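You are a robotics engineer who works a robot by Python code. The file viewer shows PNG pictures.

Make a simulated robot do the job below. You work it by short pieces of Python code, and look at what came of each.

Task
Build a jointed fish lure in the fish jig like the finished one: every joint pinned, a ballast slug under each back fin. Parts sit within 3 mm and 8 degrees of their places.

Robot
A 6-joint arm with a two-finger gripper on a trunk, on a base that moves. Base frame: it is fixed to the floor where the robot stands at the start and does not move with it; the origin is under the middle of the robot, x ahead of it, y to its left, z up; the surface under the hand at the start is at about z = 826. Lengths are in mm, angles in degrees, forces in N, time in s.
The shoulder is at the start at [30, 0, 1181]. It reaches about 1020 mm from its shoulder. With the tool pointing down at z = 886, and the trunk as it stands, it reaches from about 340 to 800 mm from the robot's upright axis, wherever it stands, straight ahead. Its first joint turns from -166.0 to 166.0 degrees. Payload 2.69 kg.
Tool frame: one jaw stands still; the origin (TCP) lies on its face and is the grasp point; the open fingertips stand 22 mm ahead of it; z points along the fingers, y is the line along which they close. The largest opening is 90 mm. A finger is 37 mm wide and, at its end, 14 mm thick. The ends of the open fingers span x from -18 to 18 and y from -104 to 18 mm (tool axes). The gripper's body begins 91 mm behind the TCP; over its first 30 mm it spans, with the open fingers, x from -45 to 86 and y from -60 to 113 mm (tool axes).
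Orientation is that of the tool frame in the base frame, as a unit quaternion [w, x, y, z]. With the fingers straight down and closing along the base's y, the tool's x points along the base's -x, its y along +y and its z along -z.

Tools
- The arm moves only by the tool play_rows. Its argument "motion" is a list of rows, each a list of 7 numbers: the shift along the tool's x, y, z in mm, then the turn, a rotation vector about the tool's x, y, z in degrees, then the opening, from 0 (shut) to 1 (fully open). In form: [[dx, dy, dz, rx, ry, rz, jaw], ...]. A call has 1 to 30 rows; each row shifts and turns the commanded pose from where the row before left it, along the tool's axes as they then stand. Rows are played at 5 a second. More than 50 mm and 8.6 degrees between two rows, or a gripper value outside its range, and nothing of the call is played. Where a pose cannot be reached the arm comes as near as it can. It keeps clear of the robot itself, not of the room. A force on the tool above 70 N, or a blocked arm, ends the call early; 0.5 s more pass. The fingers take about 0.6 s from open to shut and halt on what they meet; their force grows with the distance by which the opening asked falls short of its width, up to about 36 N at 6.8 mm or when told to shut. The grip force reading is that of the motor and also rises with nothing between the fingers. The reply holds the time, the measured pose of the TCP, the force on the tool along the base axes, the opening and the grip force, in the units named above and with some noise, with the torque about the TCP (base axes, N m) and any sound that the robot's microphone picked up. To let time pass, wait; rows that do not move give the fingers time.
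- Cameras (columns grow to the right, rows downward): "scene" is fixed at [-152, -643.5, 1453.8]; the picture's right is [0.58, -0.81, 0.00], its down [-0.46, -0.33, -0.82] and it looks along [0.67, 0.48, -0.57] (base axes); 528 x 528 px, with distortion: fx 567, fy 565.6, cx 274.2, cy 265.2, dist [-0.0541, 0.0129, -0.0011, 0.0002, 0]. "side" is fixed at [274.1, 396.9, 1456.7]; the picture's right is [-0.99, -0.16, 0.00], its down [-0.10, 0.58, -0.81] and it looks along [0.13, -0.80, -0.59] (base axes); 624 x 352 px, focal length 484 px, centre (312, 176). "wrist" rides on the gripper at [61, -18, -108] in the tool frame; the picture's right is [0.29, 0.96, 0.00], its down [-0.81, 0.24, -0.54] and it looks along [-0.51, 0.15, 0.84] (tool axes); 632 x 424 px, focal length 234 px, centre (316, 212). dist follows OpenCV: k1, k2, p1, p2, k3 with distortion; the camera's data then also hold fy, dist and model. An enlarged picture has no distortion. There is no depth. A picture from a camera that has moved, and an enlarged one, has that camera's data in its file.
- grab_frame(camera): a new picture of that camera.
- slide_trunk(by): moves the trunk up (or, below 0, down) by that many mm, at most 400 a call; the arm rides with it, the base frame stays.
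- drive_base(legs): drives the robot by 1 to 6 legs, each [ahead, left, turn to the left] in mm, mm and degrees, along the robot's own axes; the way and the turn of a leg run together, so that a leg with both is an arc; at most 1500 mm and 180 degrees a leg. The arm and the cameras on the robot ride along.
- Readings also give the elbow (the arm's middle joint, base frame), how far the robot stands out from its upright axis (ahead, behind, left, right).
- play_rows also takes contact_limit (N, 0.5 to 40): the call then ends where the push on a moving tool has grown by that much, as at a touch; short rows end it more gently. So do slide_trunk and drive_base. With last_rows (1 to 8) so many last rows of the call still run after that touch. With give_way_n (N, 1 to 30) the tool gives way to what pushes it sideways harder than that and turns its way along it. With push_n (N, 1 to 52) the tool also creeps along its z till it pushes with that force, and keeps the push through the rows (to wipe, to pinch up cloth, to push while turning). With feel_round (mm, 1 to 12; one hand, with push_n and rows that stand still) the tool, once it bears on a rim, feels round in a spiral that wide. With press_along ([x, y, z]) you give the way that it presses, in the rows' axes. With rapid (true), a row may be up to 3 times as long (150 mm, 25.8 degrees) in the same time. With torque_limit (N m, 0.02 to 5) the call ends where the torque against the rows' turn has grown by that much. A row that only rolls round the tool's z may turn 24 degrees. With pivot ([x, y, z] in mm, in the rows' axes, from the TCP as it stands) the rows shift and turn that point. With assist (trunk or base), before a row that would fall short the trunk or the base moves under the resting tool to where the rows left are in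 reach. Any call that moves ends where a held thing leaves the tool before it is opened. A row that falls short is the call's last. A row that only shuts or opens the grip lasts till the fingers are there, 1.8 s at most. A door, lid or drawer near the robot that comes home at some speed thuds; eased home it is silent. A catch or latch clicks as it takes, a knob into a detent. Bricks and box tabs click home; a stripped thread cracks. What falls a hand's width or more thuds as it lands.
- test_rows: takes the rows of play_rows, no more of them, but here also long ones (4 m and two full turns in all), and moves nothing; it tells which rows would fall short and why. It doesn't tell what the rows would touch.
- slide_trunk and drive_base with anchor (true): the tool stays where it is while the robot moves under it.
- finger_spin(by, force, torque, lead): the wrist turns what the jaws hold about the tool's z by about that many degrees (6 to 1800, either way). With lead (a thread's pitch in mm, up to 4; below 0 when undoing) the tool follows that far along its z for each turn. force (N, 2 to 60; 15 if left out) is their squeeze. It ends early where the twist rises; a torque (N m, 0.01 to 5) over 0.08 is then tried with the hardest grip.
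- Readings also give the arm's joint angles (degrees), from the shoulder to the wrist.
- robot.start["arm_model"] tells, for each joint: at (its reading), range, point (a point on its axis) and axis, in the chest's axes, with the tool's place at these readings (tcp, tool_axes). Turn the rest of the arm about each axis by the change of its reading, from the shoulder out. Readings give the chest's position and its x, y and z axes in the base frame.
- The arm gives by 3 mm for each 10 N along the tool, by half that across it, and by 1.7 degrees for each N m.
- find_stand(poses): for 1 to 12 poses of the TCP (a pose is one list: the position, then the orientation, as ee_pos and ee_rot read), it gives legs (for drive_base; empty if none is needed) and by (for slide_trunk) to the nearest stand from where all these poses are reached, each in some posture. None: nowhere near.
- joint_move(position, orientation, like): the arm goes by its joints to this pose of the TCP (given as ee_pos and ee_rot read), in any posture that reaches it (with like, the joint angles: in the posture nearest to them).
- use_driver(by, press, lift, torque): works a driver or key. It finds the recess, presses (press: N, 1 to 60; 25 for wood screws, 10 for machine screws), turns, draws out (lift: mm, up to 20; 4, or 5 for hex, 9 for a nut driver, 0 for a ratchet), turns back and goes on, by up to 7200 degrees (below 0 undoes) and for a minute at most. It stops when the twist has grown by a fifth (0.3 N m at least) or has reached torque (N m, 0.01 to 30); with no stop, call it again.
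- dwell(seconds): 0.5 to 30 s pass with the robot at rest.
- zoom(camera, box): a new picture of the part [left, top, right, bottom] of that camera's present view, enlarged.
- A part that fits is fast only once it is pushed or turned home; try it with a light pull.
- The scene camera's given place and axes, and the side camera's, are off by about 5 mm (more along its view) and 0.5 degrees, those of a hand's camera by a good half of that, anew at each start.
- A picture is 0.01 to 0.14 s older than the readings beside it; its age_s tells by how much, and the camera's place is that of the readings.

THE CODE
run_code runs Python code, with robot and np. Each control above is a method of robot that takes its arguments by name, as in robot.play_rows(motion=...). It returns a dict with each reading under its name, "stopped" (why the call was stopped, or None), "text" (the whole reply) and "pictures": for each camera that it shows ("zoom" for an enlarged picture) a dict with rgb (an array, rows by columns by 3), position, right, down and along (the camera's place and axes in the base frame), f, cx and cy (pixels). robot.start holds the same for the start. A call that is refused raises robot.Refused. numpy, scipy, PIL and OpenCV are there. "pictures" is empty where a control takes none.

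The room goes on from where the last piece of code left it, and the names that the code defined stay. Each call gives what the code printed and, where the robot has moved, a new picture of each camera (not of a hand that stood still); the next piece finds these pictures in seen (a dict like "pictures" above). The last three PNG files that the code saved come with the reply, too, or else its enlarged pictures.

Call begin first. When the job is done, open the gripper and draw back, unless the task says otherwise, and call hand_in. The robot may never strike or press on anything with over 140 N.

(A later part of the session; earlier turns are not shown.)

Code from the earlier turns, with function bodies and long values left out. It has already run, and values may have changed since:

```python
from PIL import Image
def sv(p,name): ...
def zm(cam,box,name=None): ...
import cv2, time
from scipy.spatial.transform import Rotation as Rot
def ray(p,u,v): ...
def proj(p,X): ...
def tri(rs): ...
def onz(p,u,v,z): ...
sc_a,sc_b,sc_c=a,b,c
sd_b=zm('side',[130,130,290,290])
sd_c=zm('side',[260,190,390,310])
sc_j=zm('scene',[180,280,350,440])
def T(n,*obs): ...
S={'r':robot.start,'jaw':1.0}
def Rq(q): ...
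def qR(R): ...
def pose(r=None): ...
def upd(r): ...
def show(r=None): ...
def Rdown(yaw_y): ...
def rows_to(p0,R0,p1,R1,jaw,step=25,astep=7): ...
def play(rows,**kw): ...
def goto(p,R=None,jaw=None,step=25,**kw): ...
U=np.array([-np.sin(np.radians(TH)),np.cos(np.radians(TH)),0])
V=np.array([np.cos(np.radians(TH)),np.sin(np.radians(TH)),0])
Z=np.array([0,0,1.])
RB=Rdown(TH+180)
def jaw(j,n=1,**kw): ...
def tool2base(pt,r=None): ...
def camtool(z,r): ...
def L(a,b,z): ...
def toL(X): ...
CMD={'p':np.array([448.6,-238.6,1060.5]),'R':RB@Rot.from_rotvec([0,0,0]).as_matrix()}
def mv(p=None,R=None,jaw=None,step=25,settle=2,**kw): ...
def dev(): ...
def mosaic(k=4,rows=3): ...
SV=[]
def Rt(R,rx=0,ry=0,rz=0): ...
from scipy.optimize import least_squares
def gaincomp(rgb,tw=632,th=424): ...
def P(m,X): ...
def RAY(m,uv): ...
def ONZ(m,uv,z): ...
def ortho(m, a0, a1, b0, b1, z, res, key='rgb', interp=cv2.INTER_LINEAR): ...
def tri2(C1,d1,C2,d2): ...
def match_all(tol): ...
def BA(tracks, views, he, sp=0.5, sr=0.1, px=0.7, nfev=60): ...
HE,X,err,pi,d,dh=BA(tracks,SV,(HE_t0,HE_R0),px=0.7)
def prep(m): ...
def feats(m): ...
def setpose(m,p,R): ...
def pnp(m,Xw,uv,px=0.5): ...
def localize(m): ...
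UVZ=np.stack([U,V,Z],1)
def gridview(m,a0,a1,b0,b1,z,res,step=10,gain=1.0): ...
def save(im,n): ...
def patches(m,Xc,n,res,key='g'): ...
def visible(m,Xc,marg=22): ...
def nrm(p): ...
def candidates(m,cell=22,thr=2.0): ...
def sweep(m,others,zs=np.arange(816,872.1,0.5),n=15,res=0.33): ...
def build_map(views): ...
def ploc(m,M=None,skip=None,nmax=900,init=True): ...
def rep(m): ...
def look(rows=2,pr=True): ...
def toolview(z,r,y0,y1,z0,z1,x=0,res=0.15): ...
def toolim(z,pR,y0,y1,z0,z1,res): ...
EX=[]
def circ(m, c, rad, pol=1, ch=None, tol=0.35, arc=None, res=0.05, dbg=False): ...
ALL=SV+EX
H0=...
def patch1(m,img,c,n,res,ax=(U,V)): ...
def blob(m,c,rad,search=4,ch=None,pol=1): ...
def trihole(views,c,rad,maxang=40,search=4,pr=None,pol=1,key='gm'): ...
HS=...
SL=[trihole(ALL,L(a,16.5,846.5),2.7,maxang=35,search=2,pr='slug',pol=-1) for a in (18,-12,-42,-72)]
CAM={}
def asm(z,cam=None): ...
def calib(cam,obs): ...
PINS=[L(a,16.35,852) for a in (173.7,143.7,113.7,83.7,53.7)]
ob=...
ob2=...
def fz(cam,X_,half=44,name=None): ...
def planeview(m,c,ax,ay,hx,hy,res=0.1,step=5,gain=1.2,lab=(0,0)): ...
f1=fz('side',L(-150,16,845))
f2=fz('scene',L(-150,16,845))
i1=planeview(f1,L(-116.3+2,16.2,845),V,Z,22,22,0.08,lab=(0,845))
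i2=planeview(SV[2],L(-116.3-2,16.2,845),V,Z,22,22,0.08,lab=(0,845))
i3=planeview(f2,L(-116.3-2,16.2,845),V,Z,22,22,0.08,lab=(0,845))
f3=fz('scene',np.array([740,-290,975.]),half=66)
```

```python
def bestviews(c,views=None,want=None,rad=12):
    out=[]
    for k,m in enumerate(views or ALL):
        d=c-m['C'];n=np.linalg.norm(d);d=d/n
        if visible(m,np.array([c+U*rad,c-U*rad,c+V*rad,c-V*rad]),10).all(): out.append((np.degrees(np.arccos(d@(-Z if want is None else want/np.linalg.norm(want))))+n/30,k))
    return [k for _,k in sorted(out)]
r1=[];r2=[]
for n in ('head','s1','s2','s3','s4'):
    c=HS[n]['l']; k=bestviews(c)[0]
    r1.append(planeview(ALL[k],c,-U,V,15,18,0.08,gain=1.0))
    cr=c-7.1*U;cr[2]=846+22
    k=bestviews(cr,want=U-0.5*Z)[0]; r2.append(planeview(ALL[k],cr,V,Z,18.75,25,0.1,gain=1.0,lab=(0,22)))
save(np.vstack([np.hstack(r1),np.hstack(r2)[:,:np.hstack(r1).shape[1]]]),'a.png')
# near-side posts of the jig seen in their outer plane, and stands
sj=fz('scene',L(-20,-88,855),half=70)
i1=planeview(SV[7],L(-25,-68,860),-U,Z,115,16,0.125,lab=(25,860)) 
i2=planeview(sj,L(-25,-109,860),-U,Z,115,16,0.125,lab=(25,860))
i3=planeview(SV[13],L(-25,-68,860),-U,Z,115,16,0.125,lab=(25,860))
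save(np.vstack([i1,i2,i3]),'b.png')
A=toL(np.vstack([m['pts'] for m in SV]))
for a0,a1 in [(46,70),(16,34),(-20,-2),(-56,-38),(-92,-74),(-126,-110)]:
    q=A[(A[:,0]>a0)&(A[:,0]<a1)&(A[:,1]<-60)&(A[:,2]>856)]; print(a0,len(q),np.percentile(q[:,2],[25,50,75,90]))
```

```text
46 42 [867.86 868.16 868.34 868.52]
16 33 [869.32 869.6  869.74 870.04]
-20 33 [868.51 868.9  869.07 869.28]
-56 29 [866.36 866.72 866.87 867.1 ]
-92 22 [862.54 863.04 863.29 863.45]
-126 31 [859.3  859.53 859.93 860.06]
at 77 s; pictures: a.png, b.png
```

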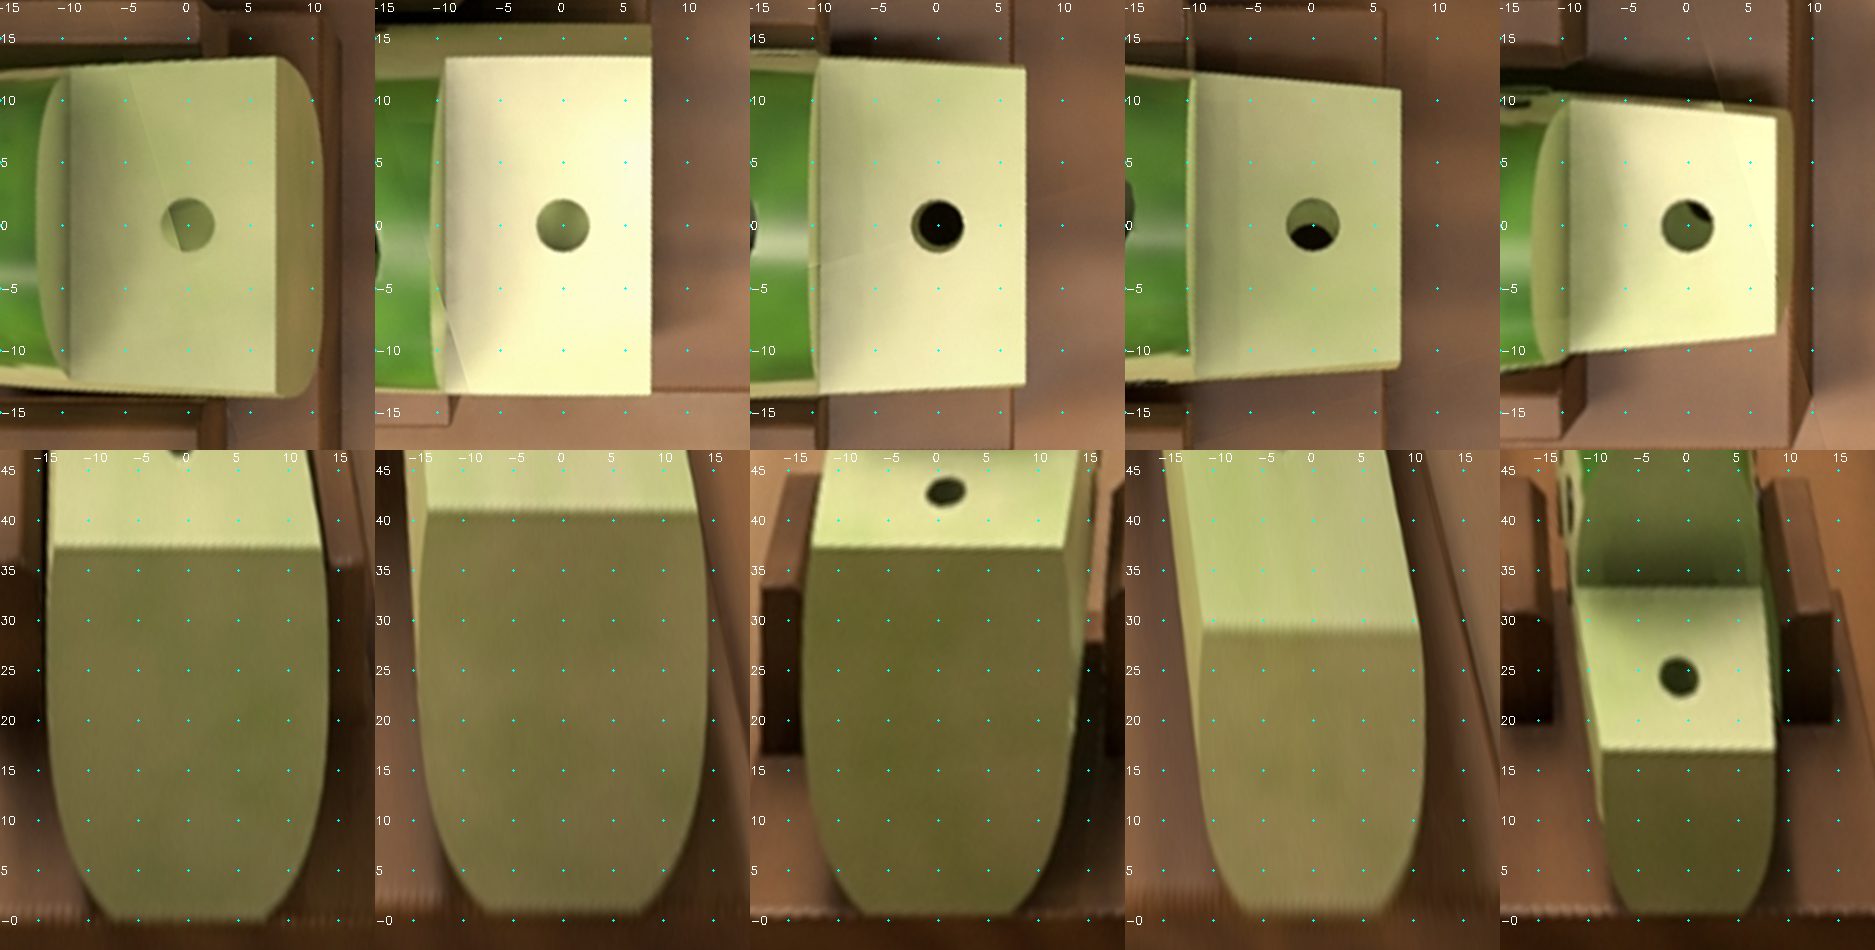

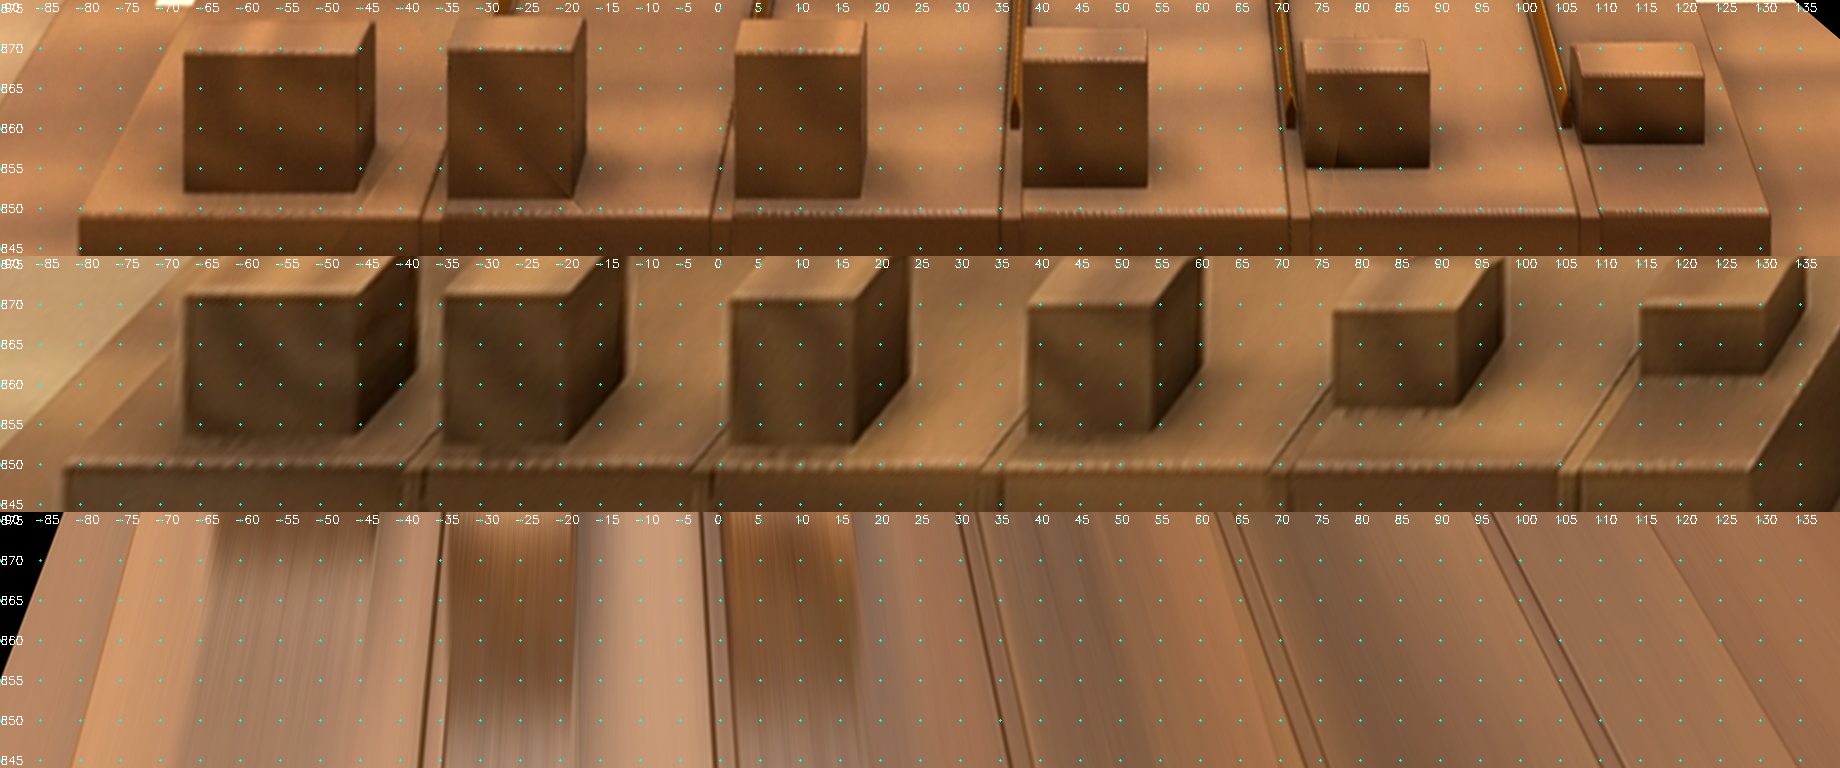

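```python
def thumb(m,name='a.png',box=None,scale=0.6):
    im=m['rgb'] if box is None else m['rgb'][box[1]:box[3],box[0]:box[2]]
    Image.fromarray(im).resize((int(im.shape[1]*scale),int(im.shape[0]*scale)),Image.LANCZOS).save(name)
mv(L(135,-70,930),RB,jaw=0.4)
for z_ in (880,872,864,856,850):
    mv(L(135,-70,z_),step=10); m=look()
def down(dist,lim,step=1.0,d=None,**kw):
    d=-Z if d is None else d
    n=int(np.ceil(dist/step)); v=CMD['R'].T@d*dist/n
    p0=CMD['p'].copy()
    r=play([[*map(float,v),0,0,0,float(S['jaw'])]]*n,contact_limit=lim,**kw)
    if r['stopped']: CMD['p']=pose(r)[0]
    else: CMD['p']=p0+d*dist
    return r
def force(t=0.6):
    r=upd(robot.dwell(seconds=t)); F=np.array(r['contact_force']); return F@UVZ
print(force())
r=down(14,3.0,0.7); print(r['text'])
print(force()); m=look(); thumb(m)
```

```text
true [135.56 -70.17 879.17] rot [-0.17  0.24  0.09] | t-cmd [ 0.56 -0.17 -0.83] t-read [ 0.14 -0.63  0.57] n 226 409 e 0.062 sd [0.04 0.05 0.05]
true [135.26 -69.42 871.39] rot [-0.19  0.26  0.08] | t-cmd [ 0.26  0.58 -0.61] t-read [-0.18  1.04  0.49] n 229 378 e 0.061 sd [0.04 0.06 0.05]
true [135.72 -69.28 862.74] rot [-0.16  0.24  0.08] | t-cmd [ 0.72  0.72 -1.26] t-read [ 0.28  0.67 -0.16] n 220 355 e 0.063 sd [0.04 0.06 0.05]
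true [135.68 -69.99 854.77] rot [-0.22  0.24  0.11] | t-cmd [ 0.68  0.01 -1.23] t-read [ 0.51 -0.2  -0.03] n 204 335 e 0.062 sd [0.04 0.05 0.05]
true [135.49 -69.08 849.69] rot [-0.15  0.24  0.1 ] | t-cmd [ 0.49  0.92 -0.31] t-read [0.73 0.73 0.49] n 198 328 e 0.068 sd [0.04 0.05 0.05]
[-0.12  0.43  1.  ]
STOP stopped in row 12: the force on the tool changed by as much as was asked; the commanded pose now lies on the row's line, as far along as the tool got
time_s: 88.4
ee_pos: [408.3, -92.5, 842.0]
ee_rot: [-0.002, -0.633, 0.774, 0.0]
contact_force: [0.7, 0.2, 1.0]
wrist_torque: [0.02, -0.01, -0.02]
gripper_width: 35.9
grip_force: 0.1
joint angles: [13.7, 43.3, 0.0, 130.4, -2.0, 6.3, -90.2]
elbow: [326.7, -72.6, 1450.2]
joints allow a turn about the tool's z of: [260.0, -80.0]
trunk travel left (down, up): [-250.0, 290.0]
robot x, y, heading: [-2.4, -2.3, 0.3]
stands out: [472.0, 270.0, 270.0, 270.0]
chest position: [3.3, 0.4, 1180.9]
chest axes: [[1.0, 0.0, -0.0028], [0.0, 1.0, 0.0006], [0.0028, -0.0006, 1.0]]
stopped in row 12: the force on the tool changed by as much as was asked; the commanded pose now lies on the row's line, as far along as the tool got
[ 0.1  -0.02 -0.2 ]
true [135.22 -69.45 842.38] rot [-0.18  0.22  0.1 ] | t-cmd [-1.13  0.58  0.38] t-read [1.15 0.22 0.18] n 189 312 e 0.073 sd [0.05 0.05 0.05]
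at 89 s; pictures: scene, wrist, side, a.png
```

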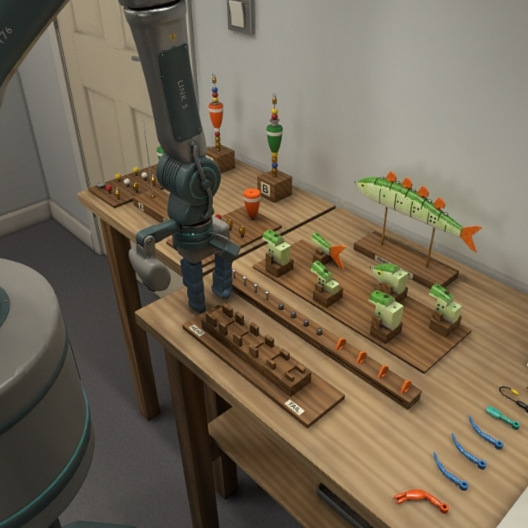

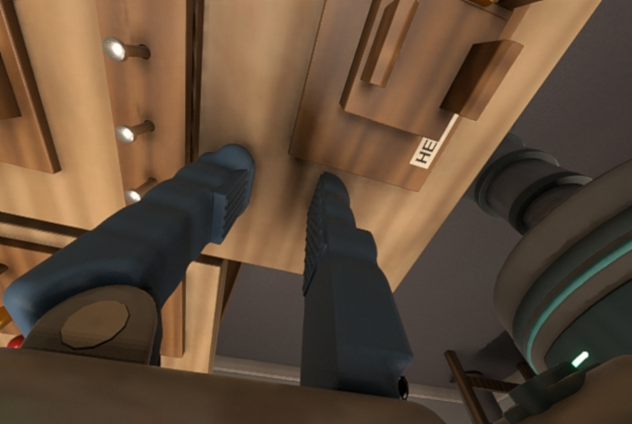

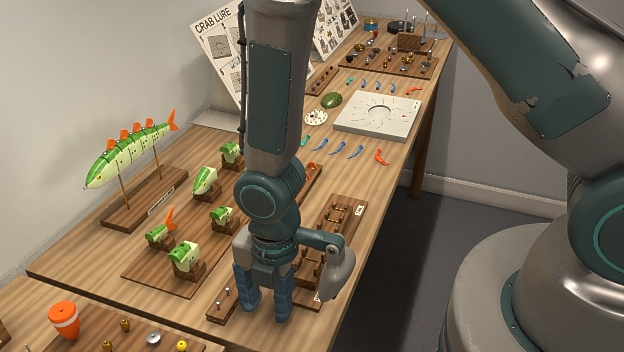

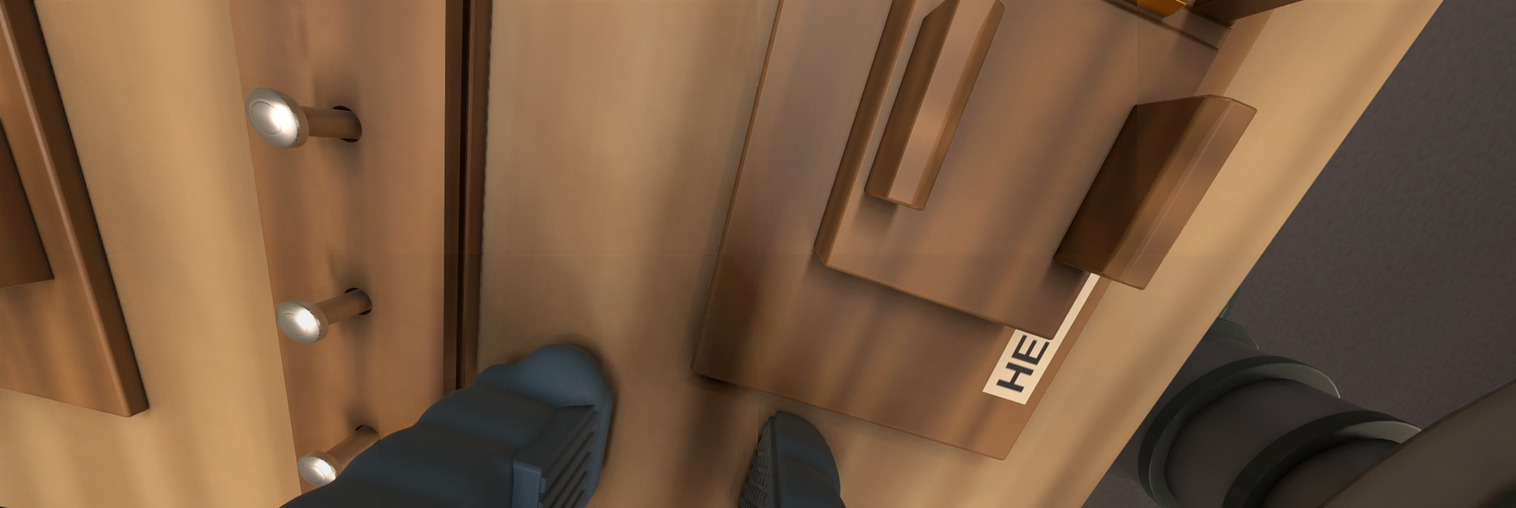

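```python
CMD['p']=L(135,-70,842.6)
def trunk(by,**kw):
    c0=S['r']['trunk travel left (down, up)'][1]
    r=upd(robot.slide_trunk(by=float(by),**kw))
    if r['stopped']:
        print('STOP',r['stopped']); by=c0-r['trunk travel left (down, up)'][1]
    CMD['p']=CMD['p']+Z*by
    return r
for by in (-0.5,-0.5,-0.5,-0.5,-0.5):
    r=trunk(by); F=force(); m=look(pr=False); print(by,r['trunk travel left (down, up)'],toL(m['p']),F)
    if F[2]>5: break
for by in (5,10,10,-10,-5):
    r=trunk(by); F=force(); m=look(pr=False); print(by,r['trunk travel left (down, up)'],toL(m['p']),F,r['joint angles'])
print(r['text'])
thumb(m,scale=0.3)
```

```text
-0.5 [-250.0, 290.0] [135.16 -69.43 842.38] [ 0.02 -0.41  0.9 ]
-0.5 [-249.0, 291.0] [135.16 -69.42 842.38] [-1.28 -1.27  4.3 ]
-0.5 [-249.0, 291.0] [135.16 -69.42 842.37] [-0.94 -1.14  4.3 ]
-0.5 [-248.0, 292.0] [135.14 -69.43 842.35] [-1.45 -1.14  7.6 ]
5 [-253.0, 287.0] [135.3  -69.7  845.29] [ 0.45 -0.29  0.5 ] [13.8, 43.4, 0.0, 130.4, -2.0, 6.2, -90.2]
10 [-263.0, 277.0] [135.39 -69.78 855.37] [ 0.41  0.53 -0.3 ] [13.8, 43.3, 0.0, 130.5, -2.0, 6.3, -90.2]
10 [-273.0, 267.0] [135.45 -69.55 865.66] [ 0.35 -0.79 -0.6 ] [13.8, 43.3, 0.0, 130.4, -2.1, 6.3, -90.2]
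-10 [-263.0, 277.0] [135.17 -69.5  855.62] [ 0.04  0.2  -0.4 ] [13.8, 43.3, 0.0, 130.4, -2.0, 6.3, -90.3]
-5 [-258.0, 282.0] [135.17 -69.5  850.37] [ 0.14 -0.33 -0.5 ] [13.8, 43.5, 0.0, 130.4, -2.1, 6.2, -90.2]
time_s: 99.9
ee_pos: [407.6, -94.3, 849.7]
ee_rot: [-0.002, -0.633, 0.774, 0.0]
contact_force: [0.7, -0.4, -0.7]
wrist_torque: [0.0, -0.01, -0.01]
gripper_width: 35.9
grip_force: 0.0
joint angles: [13.8, 43.5, 0.0, 130.4, -2.1, 6.2, -90.2]
elbow: [328.1, -75.6, 1459.4]
trunk travel left (down, up): [-258.0, 282.0]
robot x, y, heading: [-2.4, -2.3, 0.3]
stands out: [472.0, 270.0, 270.0, 270.0]
chest position: [4.2, -0.3, 1191.0]
chest axes: [[1.0, 0.0, -0.0029], [0.0, 1.0, 0.0006], [0.0029, -0.0006, 1.0]]
at 101 s; pictures: scene, wrist, side, a.png
```

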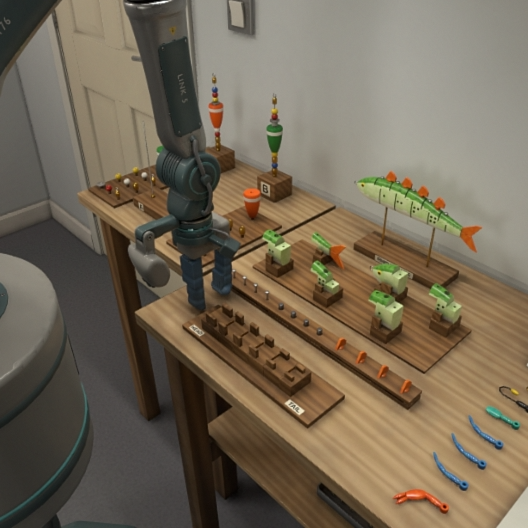

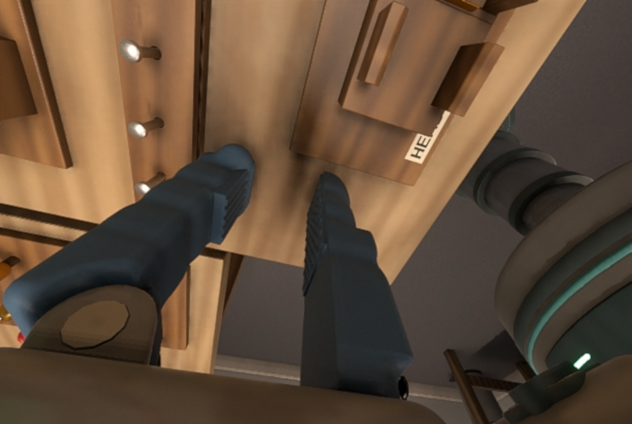

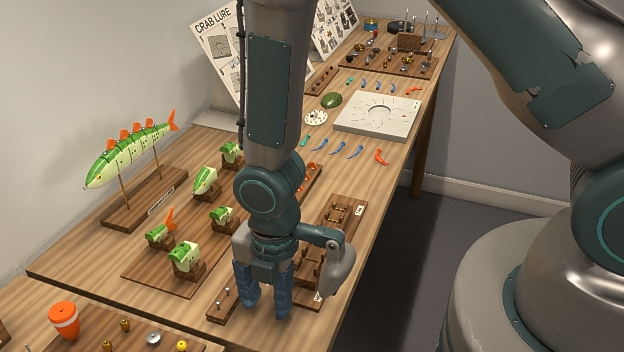

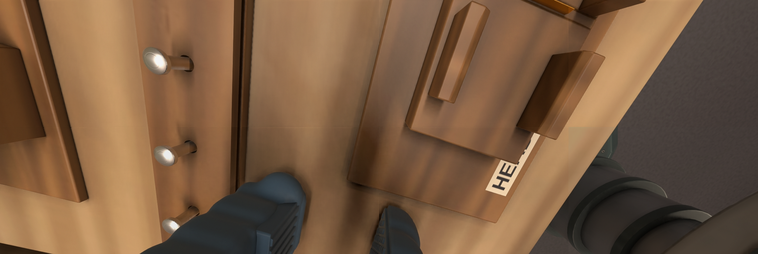

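```python
TIP=23.9
def toolcam(z):
    m=dict(z); m['C']=HE[0]; m['Rc']=HE[1]; return m
def wz(box,m=None):
    z=zm('wrist',box); z['g']=cv2.cvtColor(z['rgb'],cv2.COLOR_RGB2GRAY).astype(np.float32); z['gm']=z['rgb'][...,1].astype(np.float32)
    if m is not None:
        for k in ('C','Rc','p','R'): z[k]=m[k]
    return z
trunk(30)
zt=toolcam(wz([265,150,371,221])); zt2=toolcam(wz([240,165,398,271]))
ex,ey,ez=np.eye(3)
i1=planeview(zt,np.array([12,3,TIP]),ey,ex,14,14,0.04,step=2,gain=2.0,lab=(3,12))
def draw(z,pts,col=(255,0,0),im=None,gain=1.6,line=False):
    im=np.clip(z['rgb']*gain,0,255).astype(np.uint8).copy() if im is None else im
    q=P(z,np.array(pts,float))
    if line: cv2.polylines(im,[np.round(q*16).astype(np.int32)],False,col,1,cv2.LINE_AA,4)
    else:
        for a in q: cv2.circle(im,(int(round(a[0]*16)),int(round(a[1]*16))),24,col,-1,cv2.LINE_AA,4)
    return im
i2=draw(zt2,[[18,0,-30],[18,0,TIP],[-18,0,TIP],[-18,0,-30]],line=True,gain=2.2)
save(i1,'a.png');save(cv2.resize(i2,None,fx=2,fy=2),'b.png')
```

```text
at 102 s; pictures: scene, wrist, side, a.png, b.png
```

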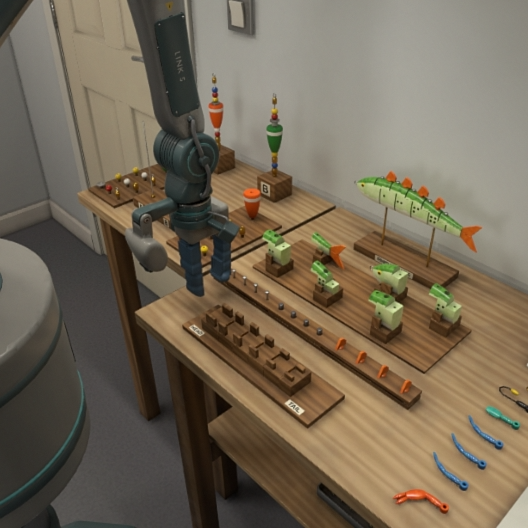

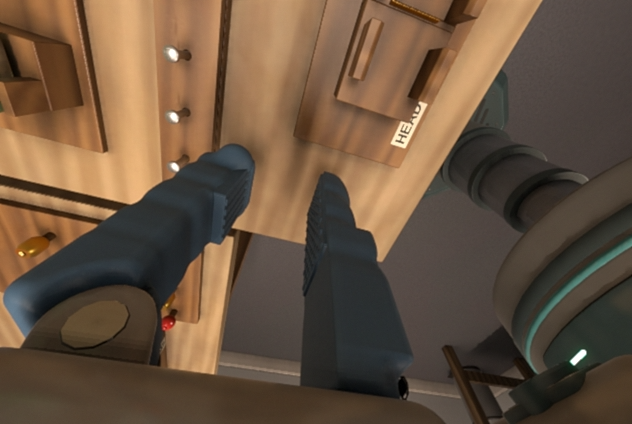

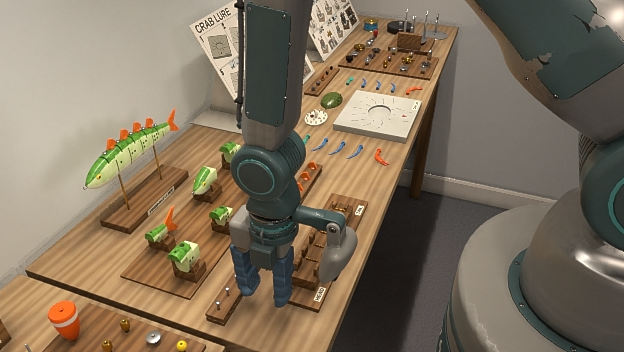

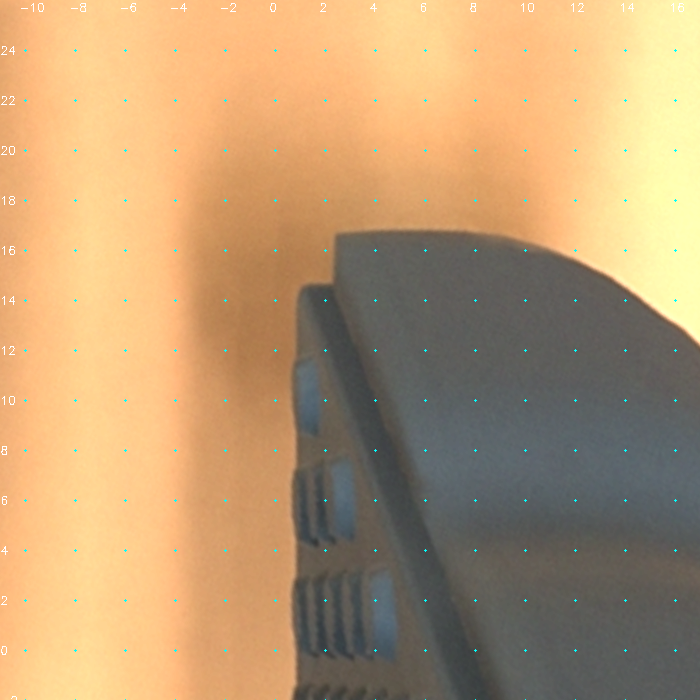

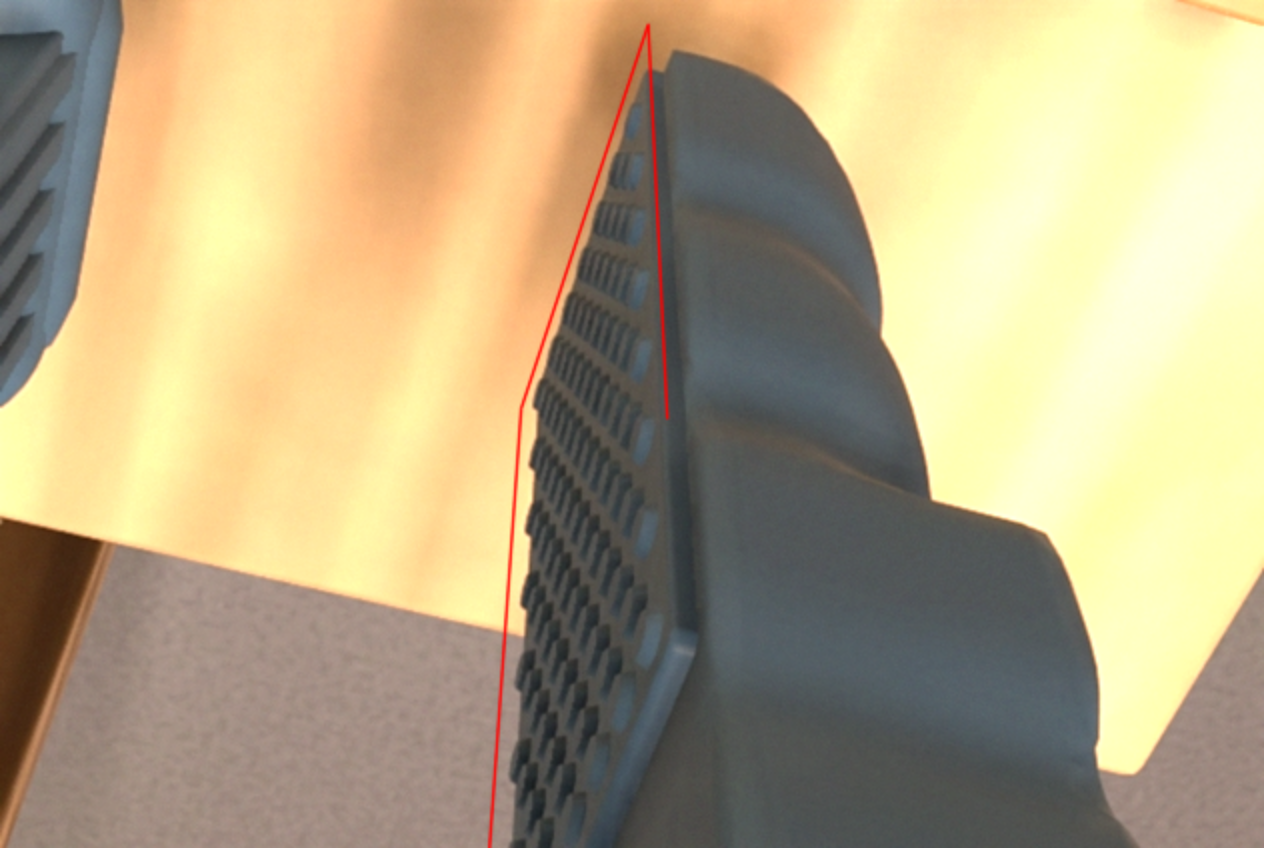

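```python
FACE=0.2
def servo(p,R=None,tol=(0.2,0.2,0.6),n=8,pr=True,rtol=0.3,m=None):
    p=np.array(p,float)
    for i in range(n):
        if m is None or i>0: m=look(pr=False)
        e=(p-m['p'])@UVZ; er=np.zeros(3) if R is None else Rot.from_matrix(m['R'].T@R).as_rotvec(degrees=True)
        if pr: print('  servo',i,'err',e,'rot',er,'n',m['nin'])
        if np.linalg.norm(e)>8 or m['nin']<25: print('servo: odd'); return m
        if (np.abs(e)<=tol).all() and np.abs(er).max()<=rtol: return m
        if i==n-1: break
        g=np.where(np.abs(e)>0.9,1.0,0.75)*(np.abs(e)>np.array(tol)*0.5)
        Rn=CMD['R']@Rot.from_rotvec(er*(np.abs(er)>rtol*0.6),degrees=True).as_matrix()
        r=mv(CMD['p']+UVZ@(e*g),Rn)
        if r['stopped']: break
    print('servo: not within tolerance'); return m
SEG={'head':dict(w=(13.35,12.3),W=13.9,H=53,post=18.2),'s1':dict(w=(13.45,13.45),W=14.2,H=55,post=19.6),'s2':dict(w=(12.7,13.35),W=13.2,H=50,post=18.9),
     's3':dict(w=(10.9,12.1),W=11.3,H=42,post=16.7),'s4':dict(w=(8.6,10.15),W=8.6,H=30,post=13.1)}
STANDZ=846.2
def segmodel(n):
    s=SEG[n];h=HS[n]['l'][2]-STANDZ;Pn=[];Tn=[]
    def line(a,b,k):
        a=np.array(a,float);b=np.array(b,float)
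        for t in np.linspace(0.1,0.9,k): Pn.append(a+(b-a)*t);Tn.append((b-a)/np.linalg.norm(b-a))
    def ring(c,r,k,Rt=None,sl=0):
        for t in np.arange(k)*2*np.pi/k:
            x,y=r*np.cos(t),r*np.sin(t); Pn.append(np.array(c)+[x,y,0 if Rt is None else sl*x-(y*y-r*r/2)/(2*Rt)]);Tn.append(np.array([-np.sin(t),np.cos(t),0]))
    w0,w1=s['w']; line([-7,-w0,0],[-7,w0,0],20); line([-7,w0,0],[9.5,w1,0],14); line([-7,-w0,0],[9.5,-w1,0],14); ring([0,0,0],2.1,24)
    line([-7,-0.5*s['W'],-h],[-7,0.5*s['W'],-h],12)
    if 'B' in HS[n]:
        B=HS[n]['B'][2]-HS[n]['l'][2];f=HS[n]['f'][2]-HS[n]['l'][2];sl=(f-B)/18
        ring([18,0,B],4.9,30,9,sl); ring([36,0,f],2.55,24,9,sl)
    return np.array(Pn),np.array(Tn)
def edges(z,Pn,Tn,o,R,rad,sign=None):
    X_=o+Pn@R.T; q=P(z,X_); t=P(z,X_+0.1*Tn@R.T)-q; t/=np.linalg.norm(t,axis=1,keepdims=True); nn=np.stack([-t[:,1],t[:,0]],1)
    ss=np.arange(-rad-2,rad+2.01,0.25); uv=(q[:,None,None]+ss[None,:,None,None]*nn[:,None,None]+np.arange(-2,3)[None,None,:,None]*t[:,None,None]).astype(np.float32)
    pr=cv2.remap(z['gm'],uv[...,0].reshape(len(q),-1),uv[...,1].reshape(len(q),-1),cv2.INTER_LINEAR,borderMode=cv2.BORDER_REPLICATE).reshape(len(q),len(ss),5).mean(2)
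    from scipy.ndimage import gaussian_filter1d
    g=gaussian_filter1d(pr,3.5,axis=1,order=1)[:,8:-8]*4; ss=ss[8:-8]
    gs=np.abs(g) if sign is None else g*sign[:,None]
    k=(gs*np.exp(-(ss/rad)**2*0.5)).argmax(1); ii=np.arange(len(q)); 
    H_,W_=z['gm'].shape; ins=(q[:,0]>3)&(q[:,0]<W_-3)&(q[:,1]>3)&(q[:,1]<H_-3)
    return q+nn*ss[k][:,None],nn,ss[k],np.sign(g[ii,k]),gs[ii,k]*ins*(k>0)*(k<len(ss)-1)
def learn(z,model,o,R,rad=8,thr=2.5):
    Pn,Tn=model; e,nn,off,sg,st=edges(z,Pn,Tn,o,R,rad); ok=st>thr
    d=RAY(z,e); X_=o+Pn@R.T; Xn=z['C']+d*np.linalg.norm(X_-z['C'],axis=1,keepdims=True)
    return ((Xn-o)@R)[ok],Tn[ok],sg[ok]
def track(z,lm,o,R,rads=(22,10,4,3),sp=(1.5,1.5,1.0),sr=3.0,name=None,sgn=True):
    Pn,Tn,sg=lm; x=np.zeros(6); c=Pn.mean(0)
    def po(x):
        Rn=R@Rot.from_rotvec(x[3:],degrees=True).as_matrix(); return o+R@(c+x[:3])-Rn@c,Rn
    for rad in rads:
        e,nn,off,_,st=edges(z,Pn,Tn,*po(x),rad,sg if sgn else None); ok=st>2.0
        def res(x):
            oo,RR=po(x); r=((P(z,oo+Pn[ok]@RR.T)-e[ok])*nn[ok]).sum(1)/max(rad/8,0.5)
            return np.concatenate([np.sign(r)*np.sqrt(np.log1p(r*r))*0.8,x[:3]/np.array(sp),x[3:]/sr])
        s=least_squares(res,x);x=s.x
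    oo,RR=po(x); r=((P(z,oo+Pn[ok]@RR.T)-e[ok])*nn[ok]).sum(1); sd=np.sqrt(np.diag(np.linalg.inv(s.jac.T@s.jac)))
    print('  track',x,'in',int((np.abs(r)<1).sum()),'of',len(Pn),'sd',sd)
    if name: save(cv2.resize(draw(z,oo+Pn@RR.T,gain=1.0),None,fx=1.5,fy=1.5),name)
    return oo,RR
def wzat(m,X_,k=5):
    w,h=632/k,424/k; q=(P(m,X_)+0.5)/4; q=np.clip(q,[w/2,h/2],[632-w/2,424-h/2])
    return wz([q[0]-w/2,q[1]-h/2,q[0]+w/2,q[1]+h/2],m)
def tcp_for(tip,R): return np.array(tip)-R@np.array([0,FACE,TIP])
n='head'; l=toL(HS[n]['l'])
trunk(-38+0) if False else None
mv(L(135,-70,960),RB,jaw=0.47); print(S['r']['trunk travel left (down, up)'])
tipH=L(l[0]+2,l[1]-13.9-1.5,STANDZ+18.2+1.5); RG=Rdown(168.6+0.1)
pg=tcp_for(tipH,RG); print(toL(pg))
mv(pg+Z*72,RG); mv(pg+Z*45,RG); m=servo(pg+Z*45,RG,tol=(0.5,0.3,0.6)); thumb(m)
```

```text
[-288.0, 252.0]
[-97.1  175.84 889.8 ]
  servo 0 err [ 0.19  1.03 -0.83] rot [ 0.28 -0.16 -0.18] n 159
  servo 1 err [-0.17 -0.19 -0.35] rot [-0.38 -0.05 -0.18] n 148
  servo 2 err [-0.24 -0.92  0.47] rot [ 0.43 -0.09  0.3 ] n 149
  servo 3 err [-0.34  0.17  0.63] rot [-0.21  0.   -0.19] n 142
  servo 4 err [-0.03  0.51 -0.3 ] rot [-0.2  -0.01 -0.17] n 151
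  servo 5 err [-0.39  0.56  0.48] rot [ 0.06 -0.11  0.06] n 149
  servo 6 err [-0.14 -0.27 -0.26] rot [ 0.08 -0.11  0.06] n 151
at 113 s; pictures: scene, wrist, side, a.png
```

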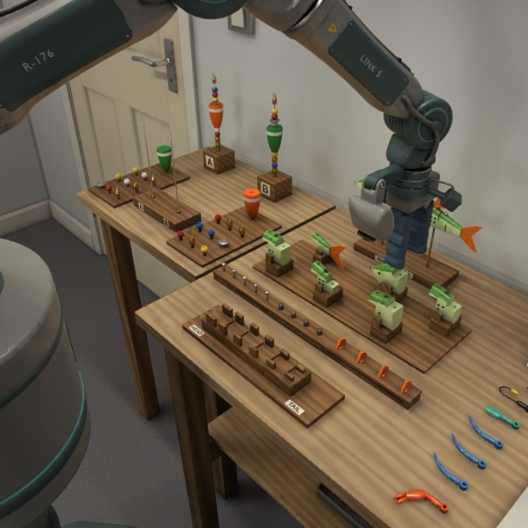

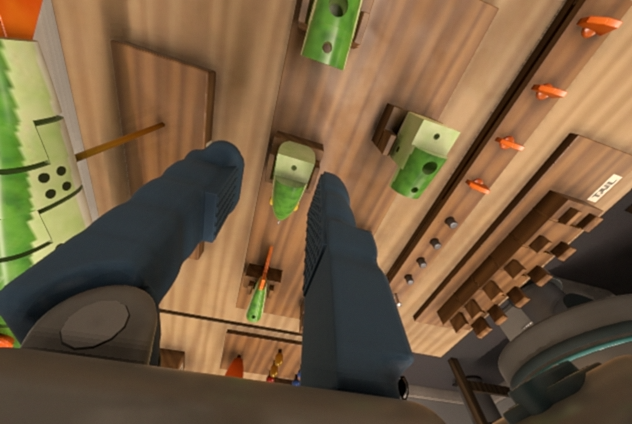

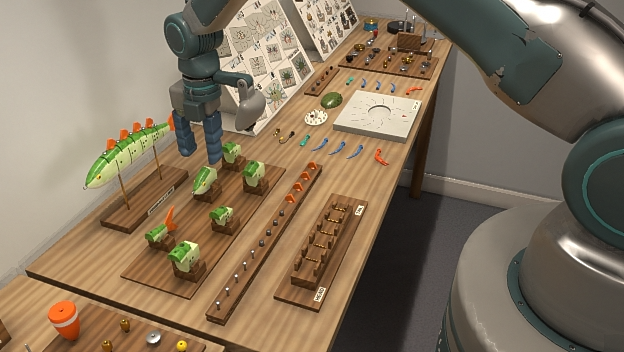

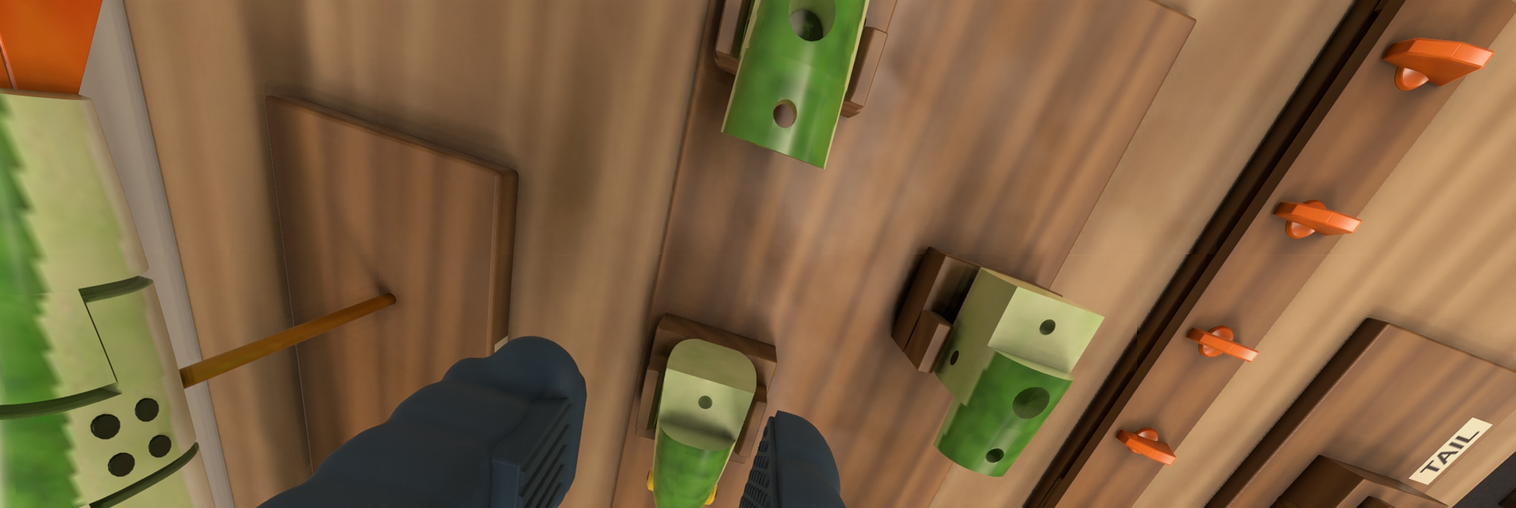

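```python
r=trunk(-45,contact_limit=4); print(force()); m=look(rows=3); print('tip',toL(m['p']+m['R']@[0,FACE,TIP]),toL(tipH))
z=wzat(m,HS[n]['l']+U*3-Z*8,k=5)
model=segmodel(n); lm=learn(z,model,HS[n]['l'],UVZ); print(len(lm[0]),len(model[0]))
c_,r_,e_=circ(z,HS[n]['l'],2.1,ch=z['gm']); print(toL(c_),toL(HS[n]['l']),r_,e_)
im=draw(z,HS[n]['l']+model[0]@UVZ.T,gain=1); im=draw(z,HS[n]['l']+lm[0]@UVZ.T,col=(0,0,255),im=im); save(cv2.resize(im,None,fx=1.5,fy=1.5),'b.png'); thumb(m,scale=0.5)
```

```text
[0.2  0.47 0.5 ]
true [-96.53 175.9  890.29] rot [0.06 0.14 0.19] | t-cmd [ 1.12 -0.84  0.42] t-read [-0.35 -0.79  0.09] n 85 318 e 0.172 sd [0.11 0.16 0.15]
tip [-96.59 175.69 866.39] [-97.1  175.64 865.9 ]
78 84
[-98.79 190.74 883.22] [-99.1  191.04 883.22] 2.1263822285718263 0.00589663693482192
at 117 s; pictures: scene, wrist, side, b.png, a.png
```

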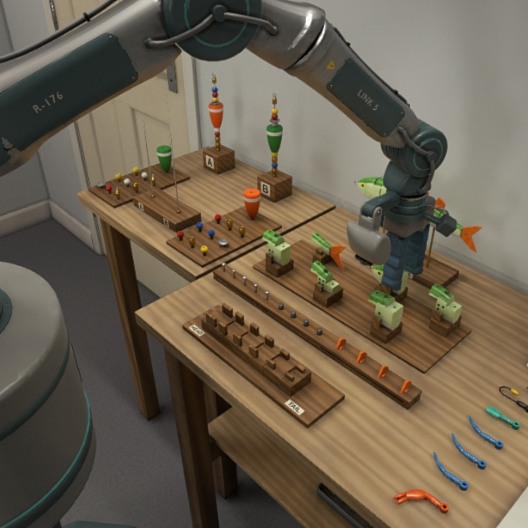

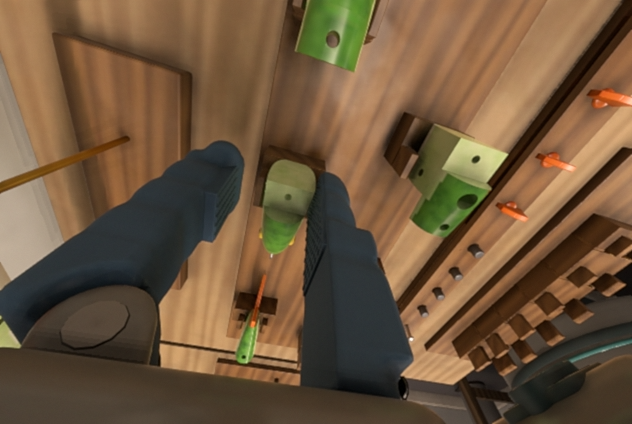

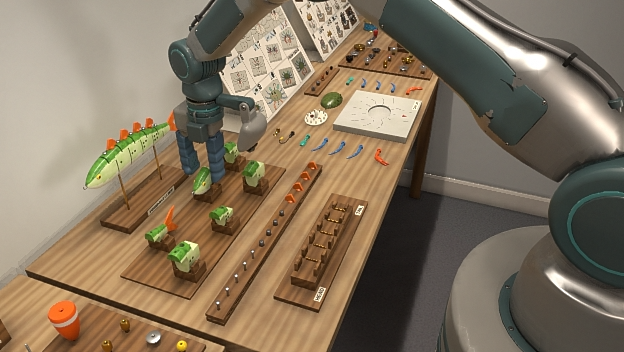

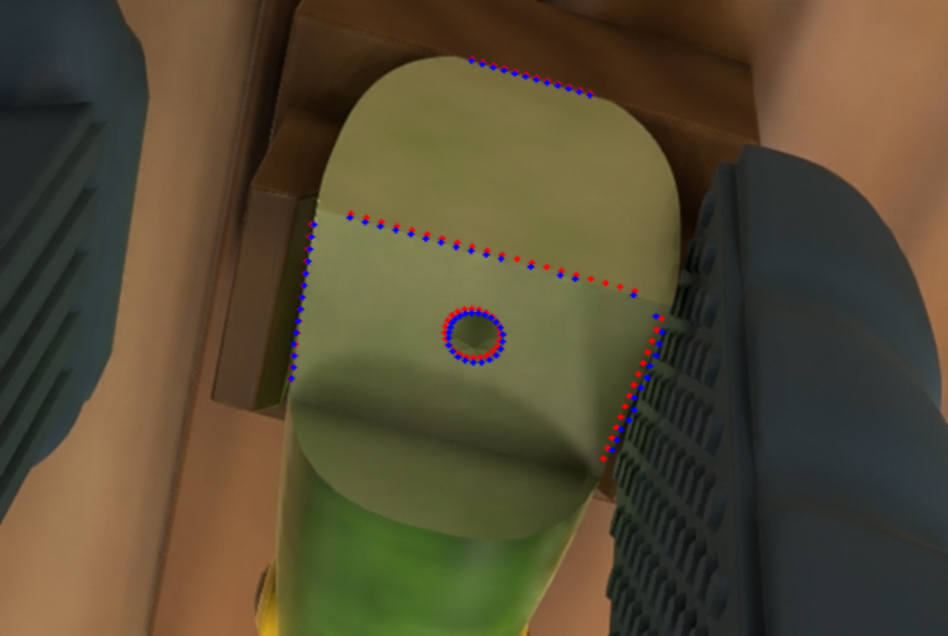

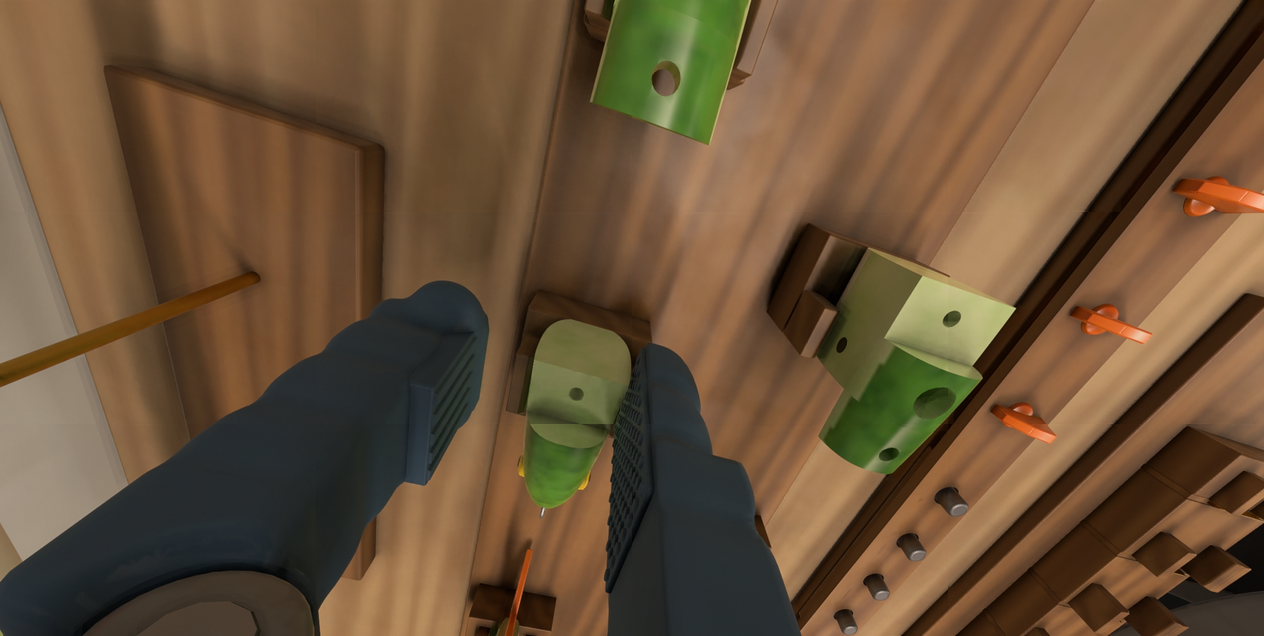

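```python
def totool(m,o,R): return m['R'].T@(o-m['p']), m['R'].T@R
def toworld(m,o,R): return m['p']+m['R']@o, m['R']@R
def tz(box): return toolcam(wz(box))
def tzat(X_,k=5):
    w,h=632/k,424/k; q=(P(dict(C=HE[0],Rc=HE[1],f=234.15,cx=316,cy=212),X_)+0.5); q=np.clip(q,[w/2,h/2],[632-w/2,424-h/2])
    return tz([q[0]-w/2,q[1]-h/2,q[0]+w/2,q[1]+h/2])
def grip(ws):
    r=play([[0,0,0,0,0,0,float(w/90)] for w in ws]+[[0,0,0,0,0,0,float(ws[-1]/90)]]*2); print('  grip w',r['gripper_width'],'g',r['grip_force'],'F',np.array(r['contact_force'])@UVZ); return r
o_t,R_t=totool(m,c_,UVZ); zc=o_t+R_t@[6,0,-5]
z=tzat(zc); lm=learn(z,model,o_t,R_t); print(o_t)
mv(CMD['p']+V*0.8)
z=tzat(zc); o1,R1=track(z,lm,o_t,R_t,sr=0.4); print(o1,force())
r=grip([35,31,27.5,23.5]); print(force())
z=tzat(zc); o2,R2=track(z,lm,o1,R1,name='b.png'); print(o2)
```

```text
[  2.29 -14.84   7.07]
  track [ 0.07 -0.49  0.73  0.04 -0.02  0.03] in 71 of 77 sd [0.07 0.03 0.13 0.3  0.06 0.15]
[  2.22 -14.35   6.33] [ 0.51 -1.02  0.  ]
  grip w 26.9 g 17.6 F [1.65 0.08 0.  ]
[0.1  0.49 0.1 ]
  track [ 0.81 -0.79 -0.44  0.54  0.64  0.99] in 66 of 77 sd [0.09 0.04 0.17 0.5  0.07 0.21]
[  1.33 -13.54   6.79]
at 120 s; pictures: scene, wrist, side, b.png
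```

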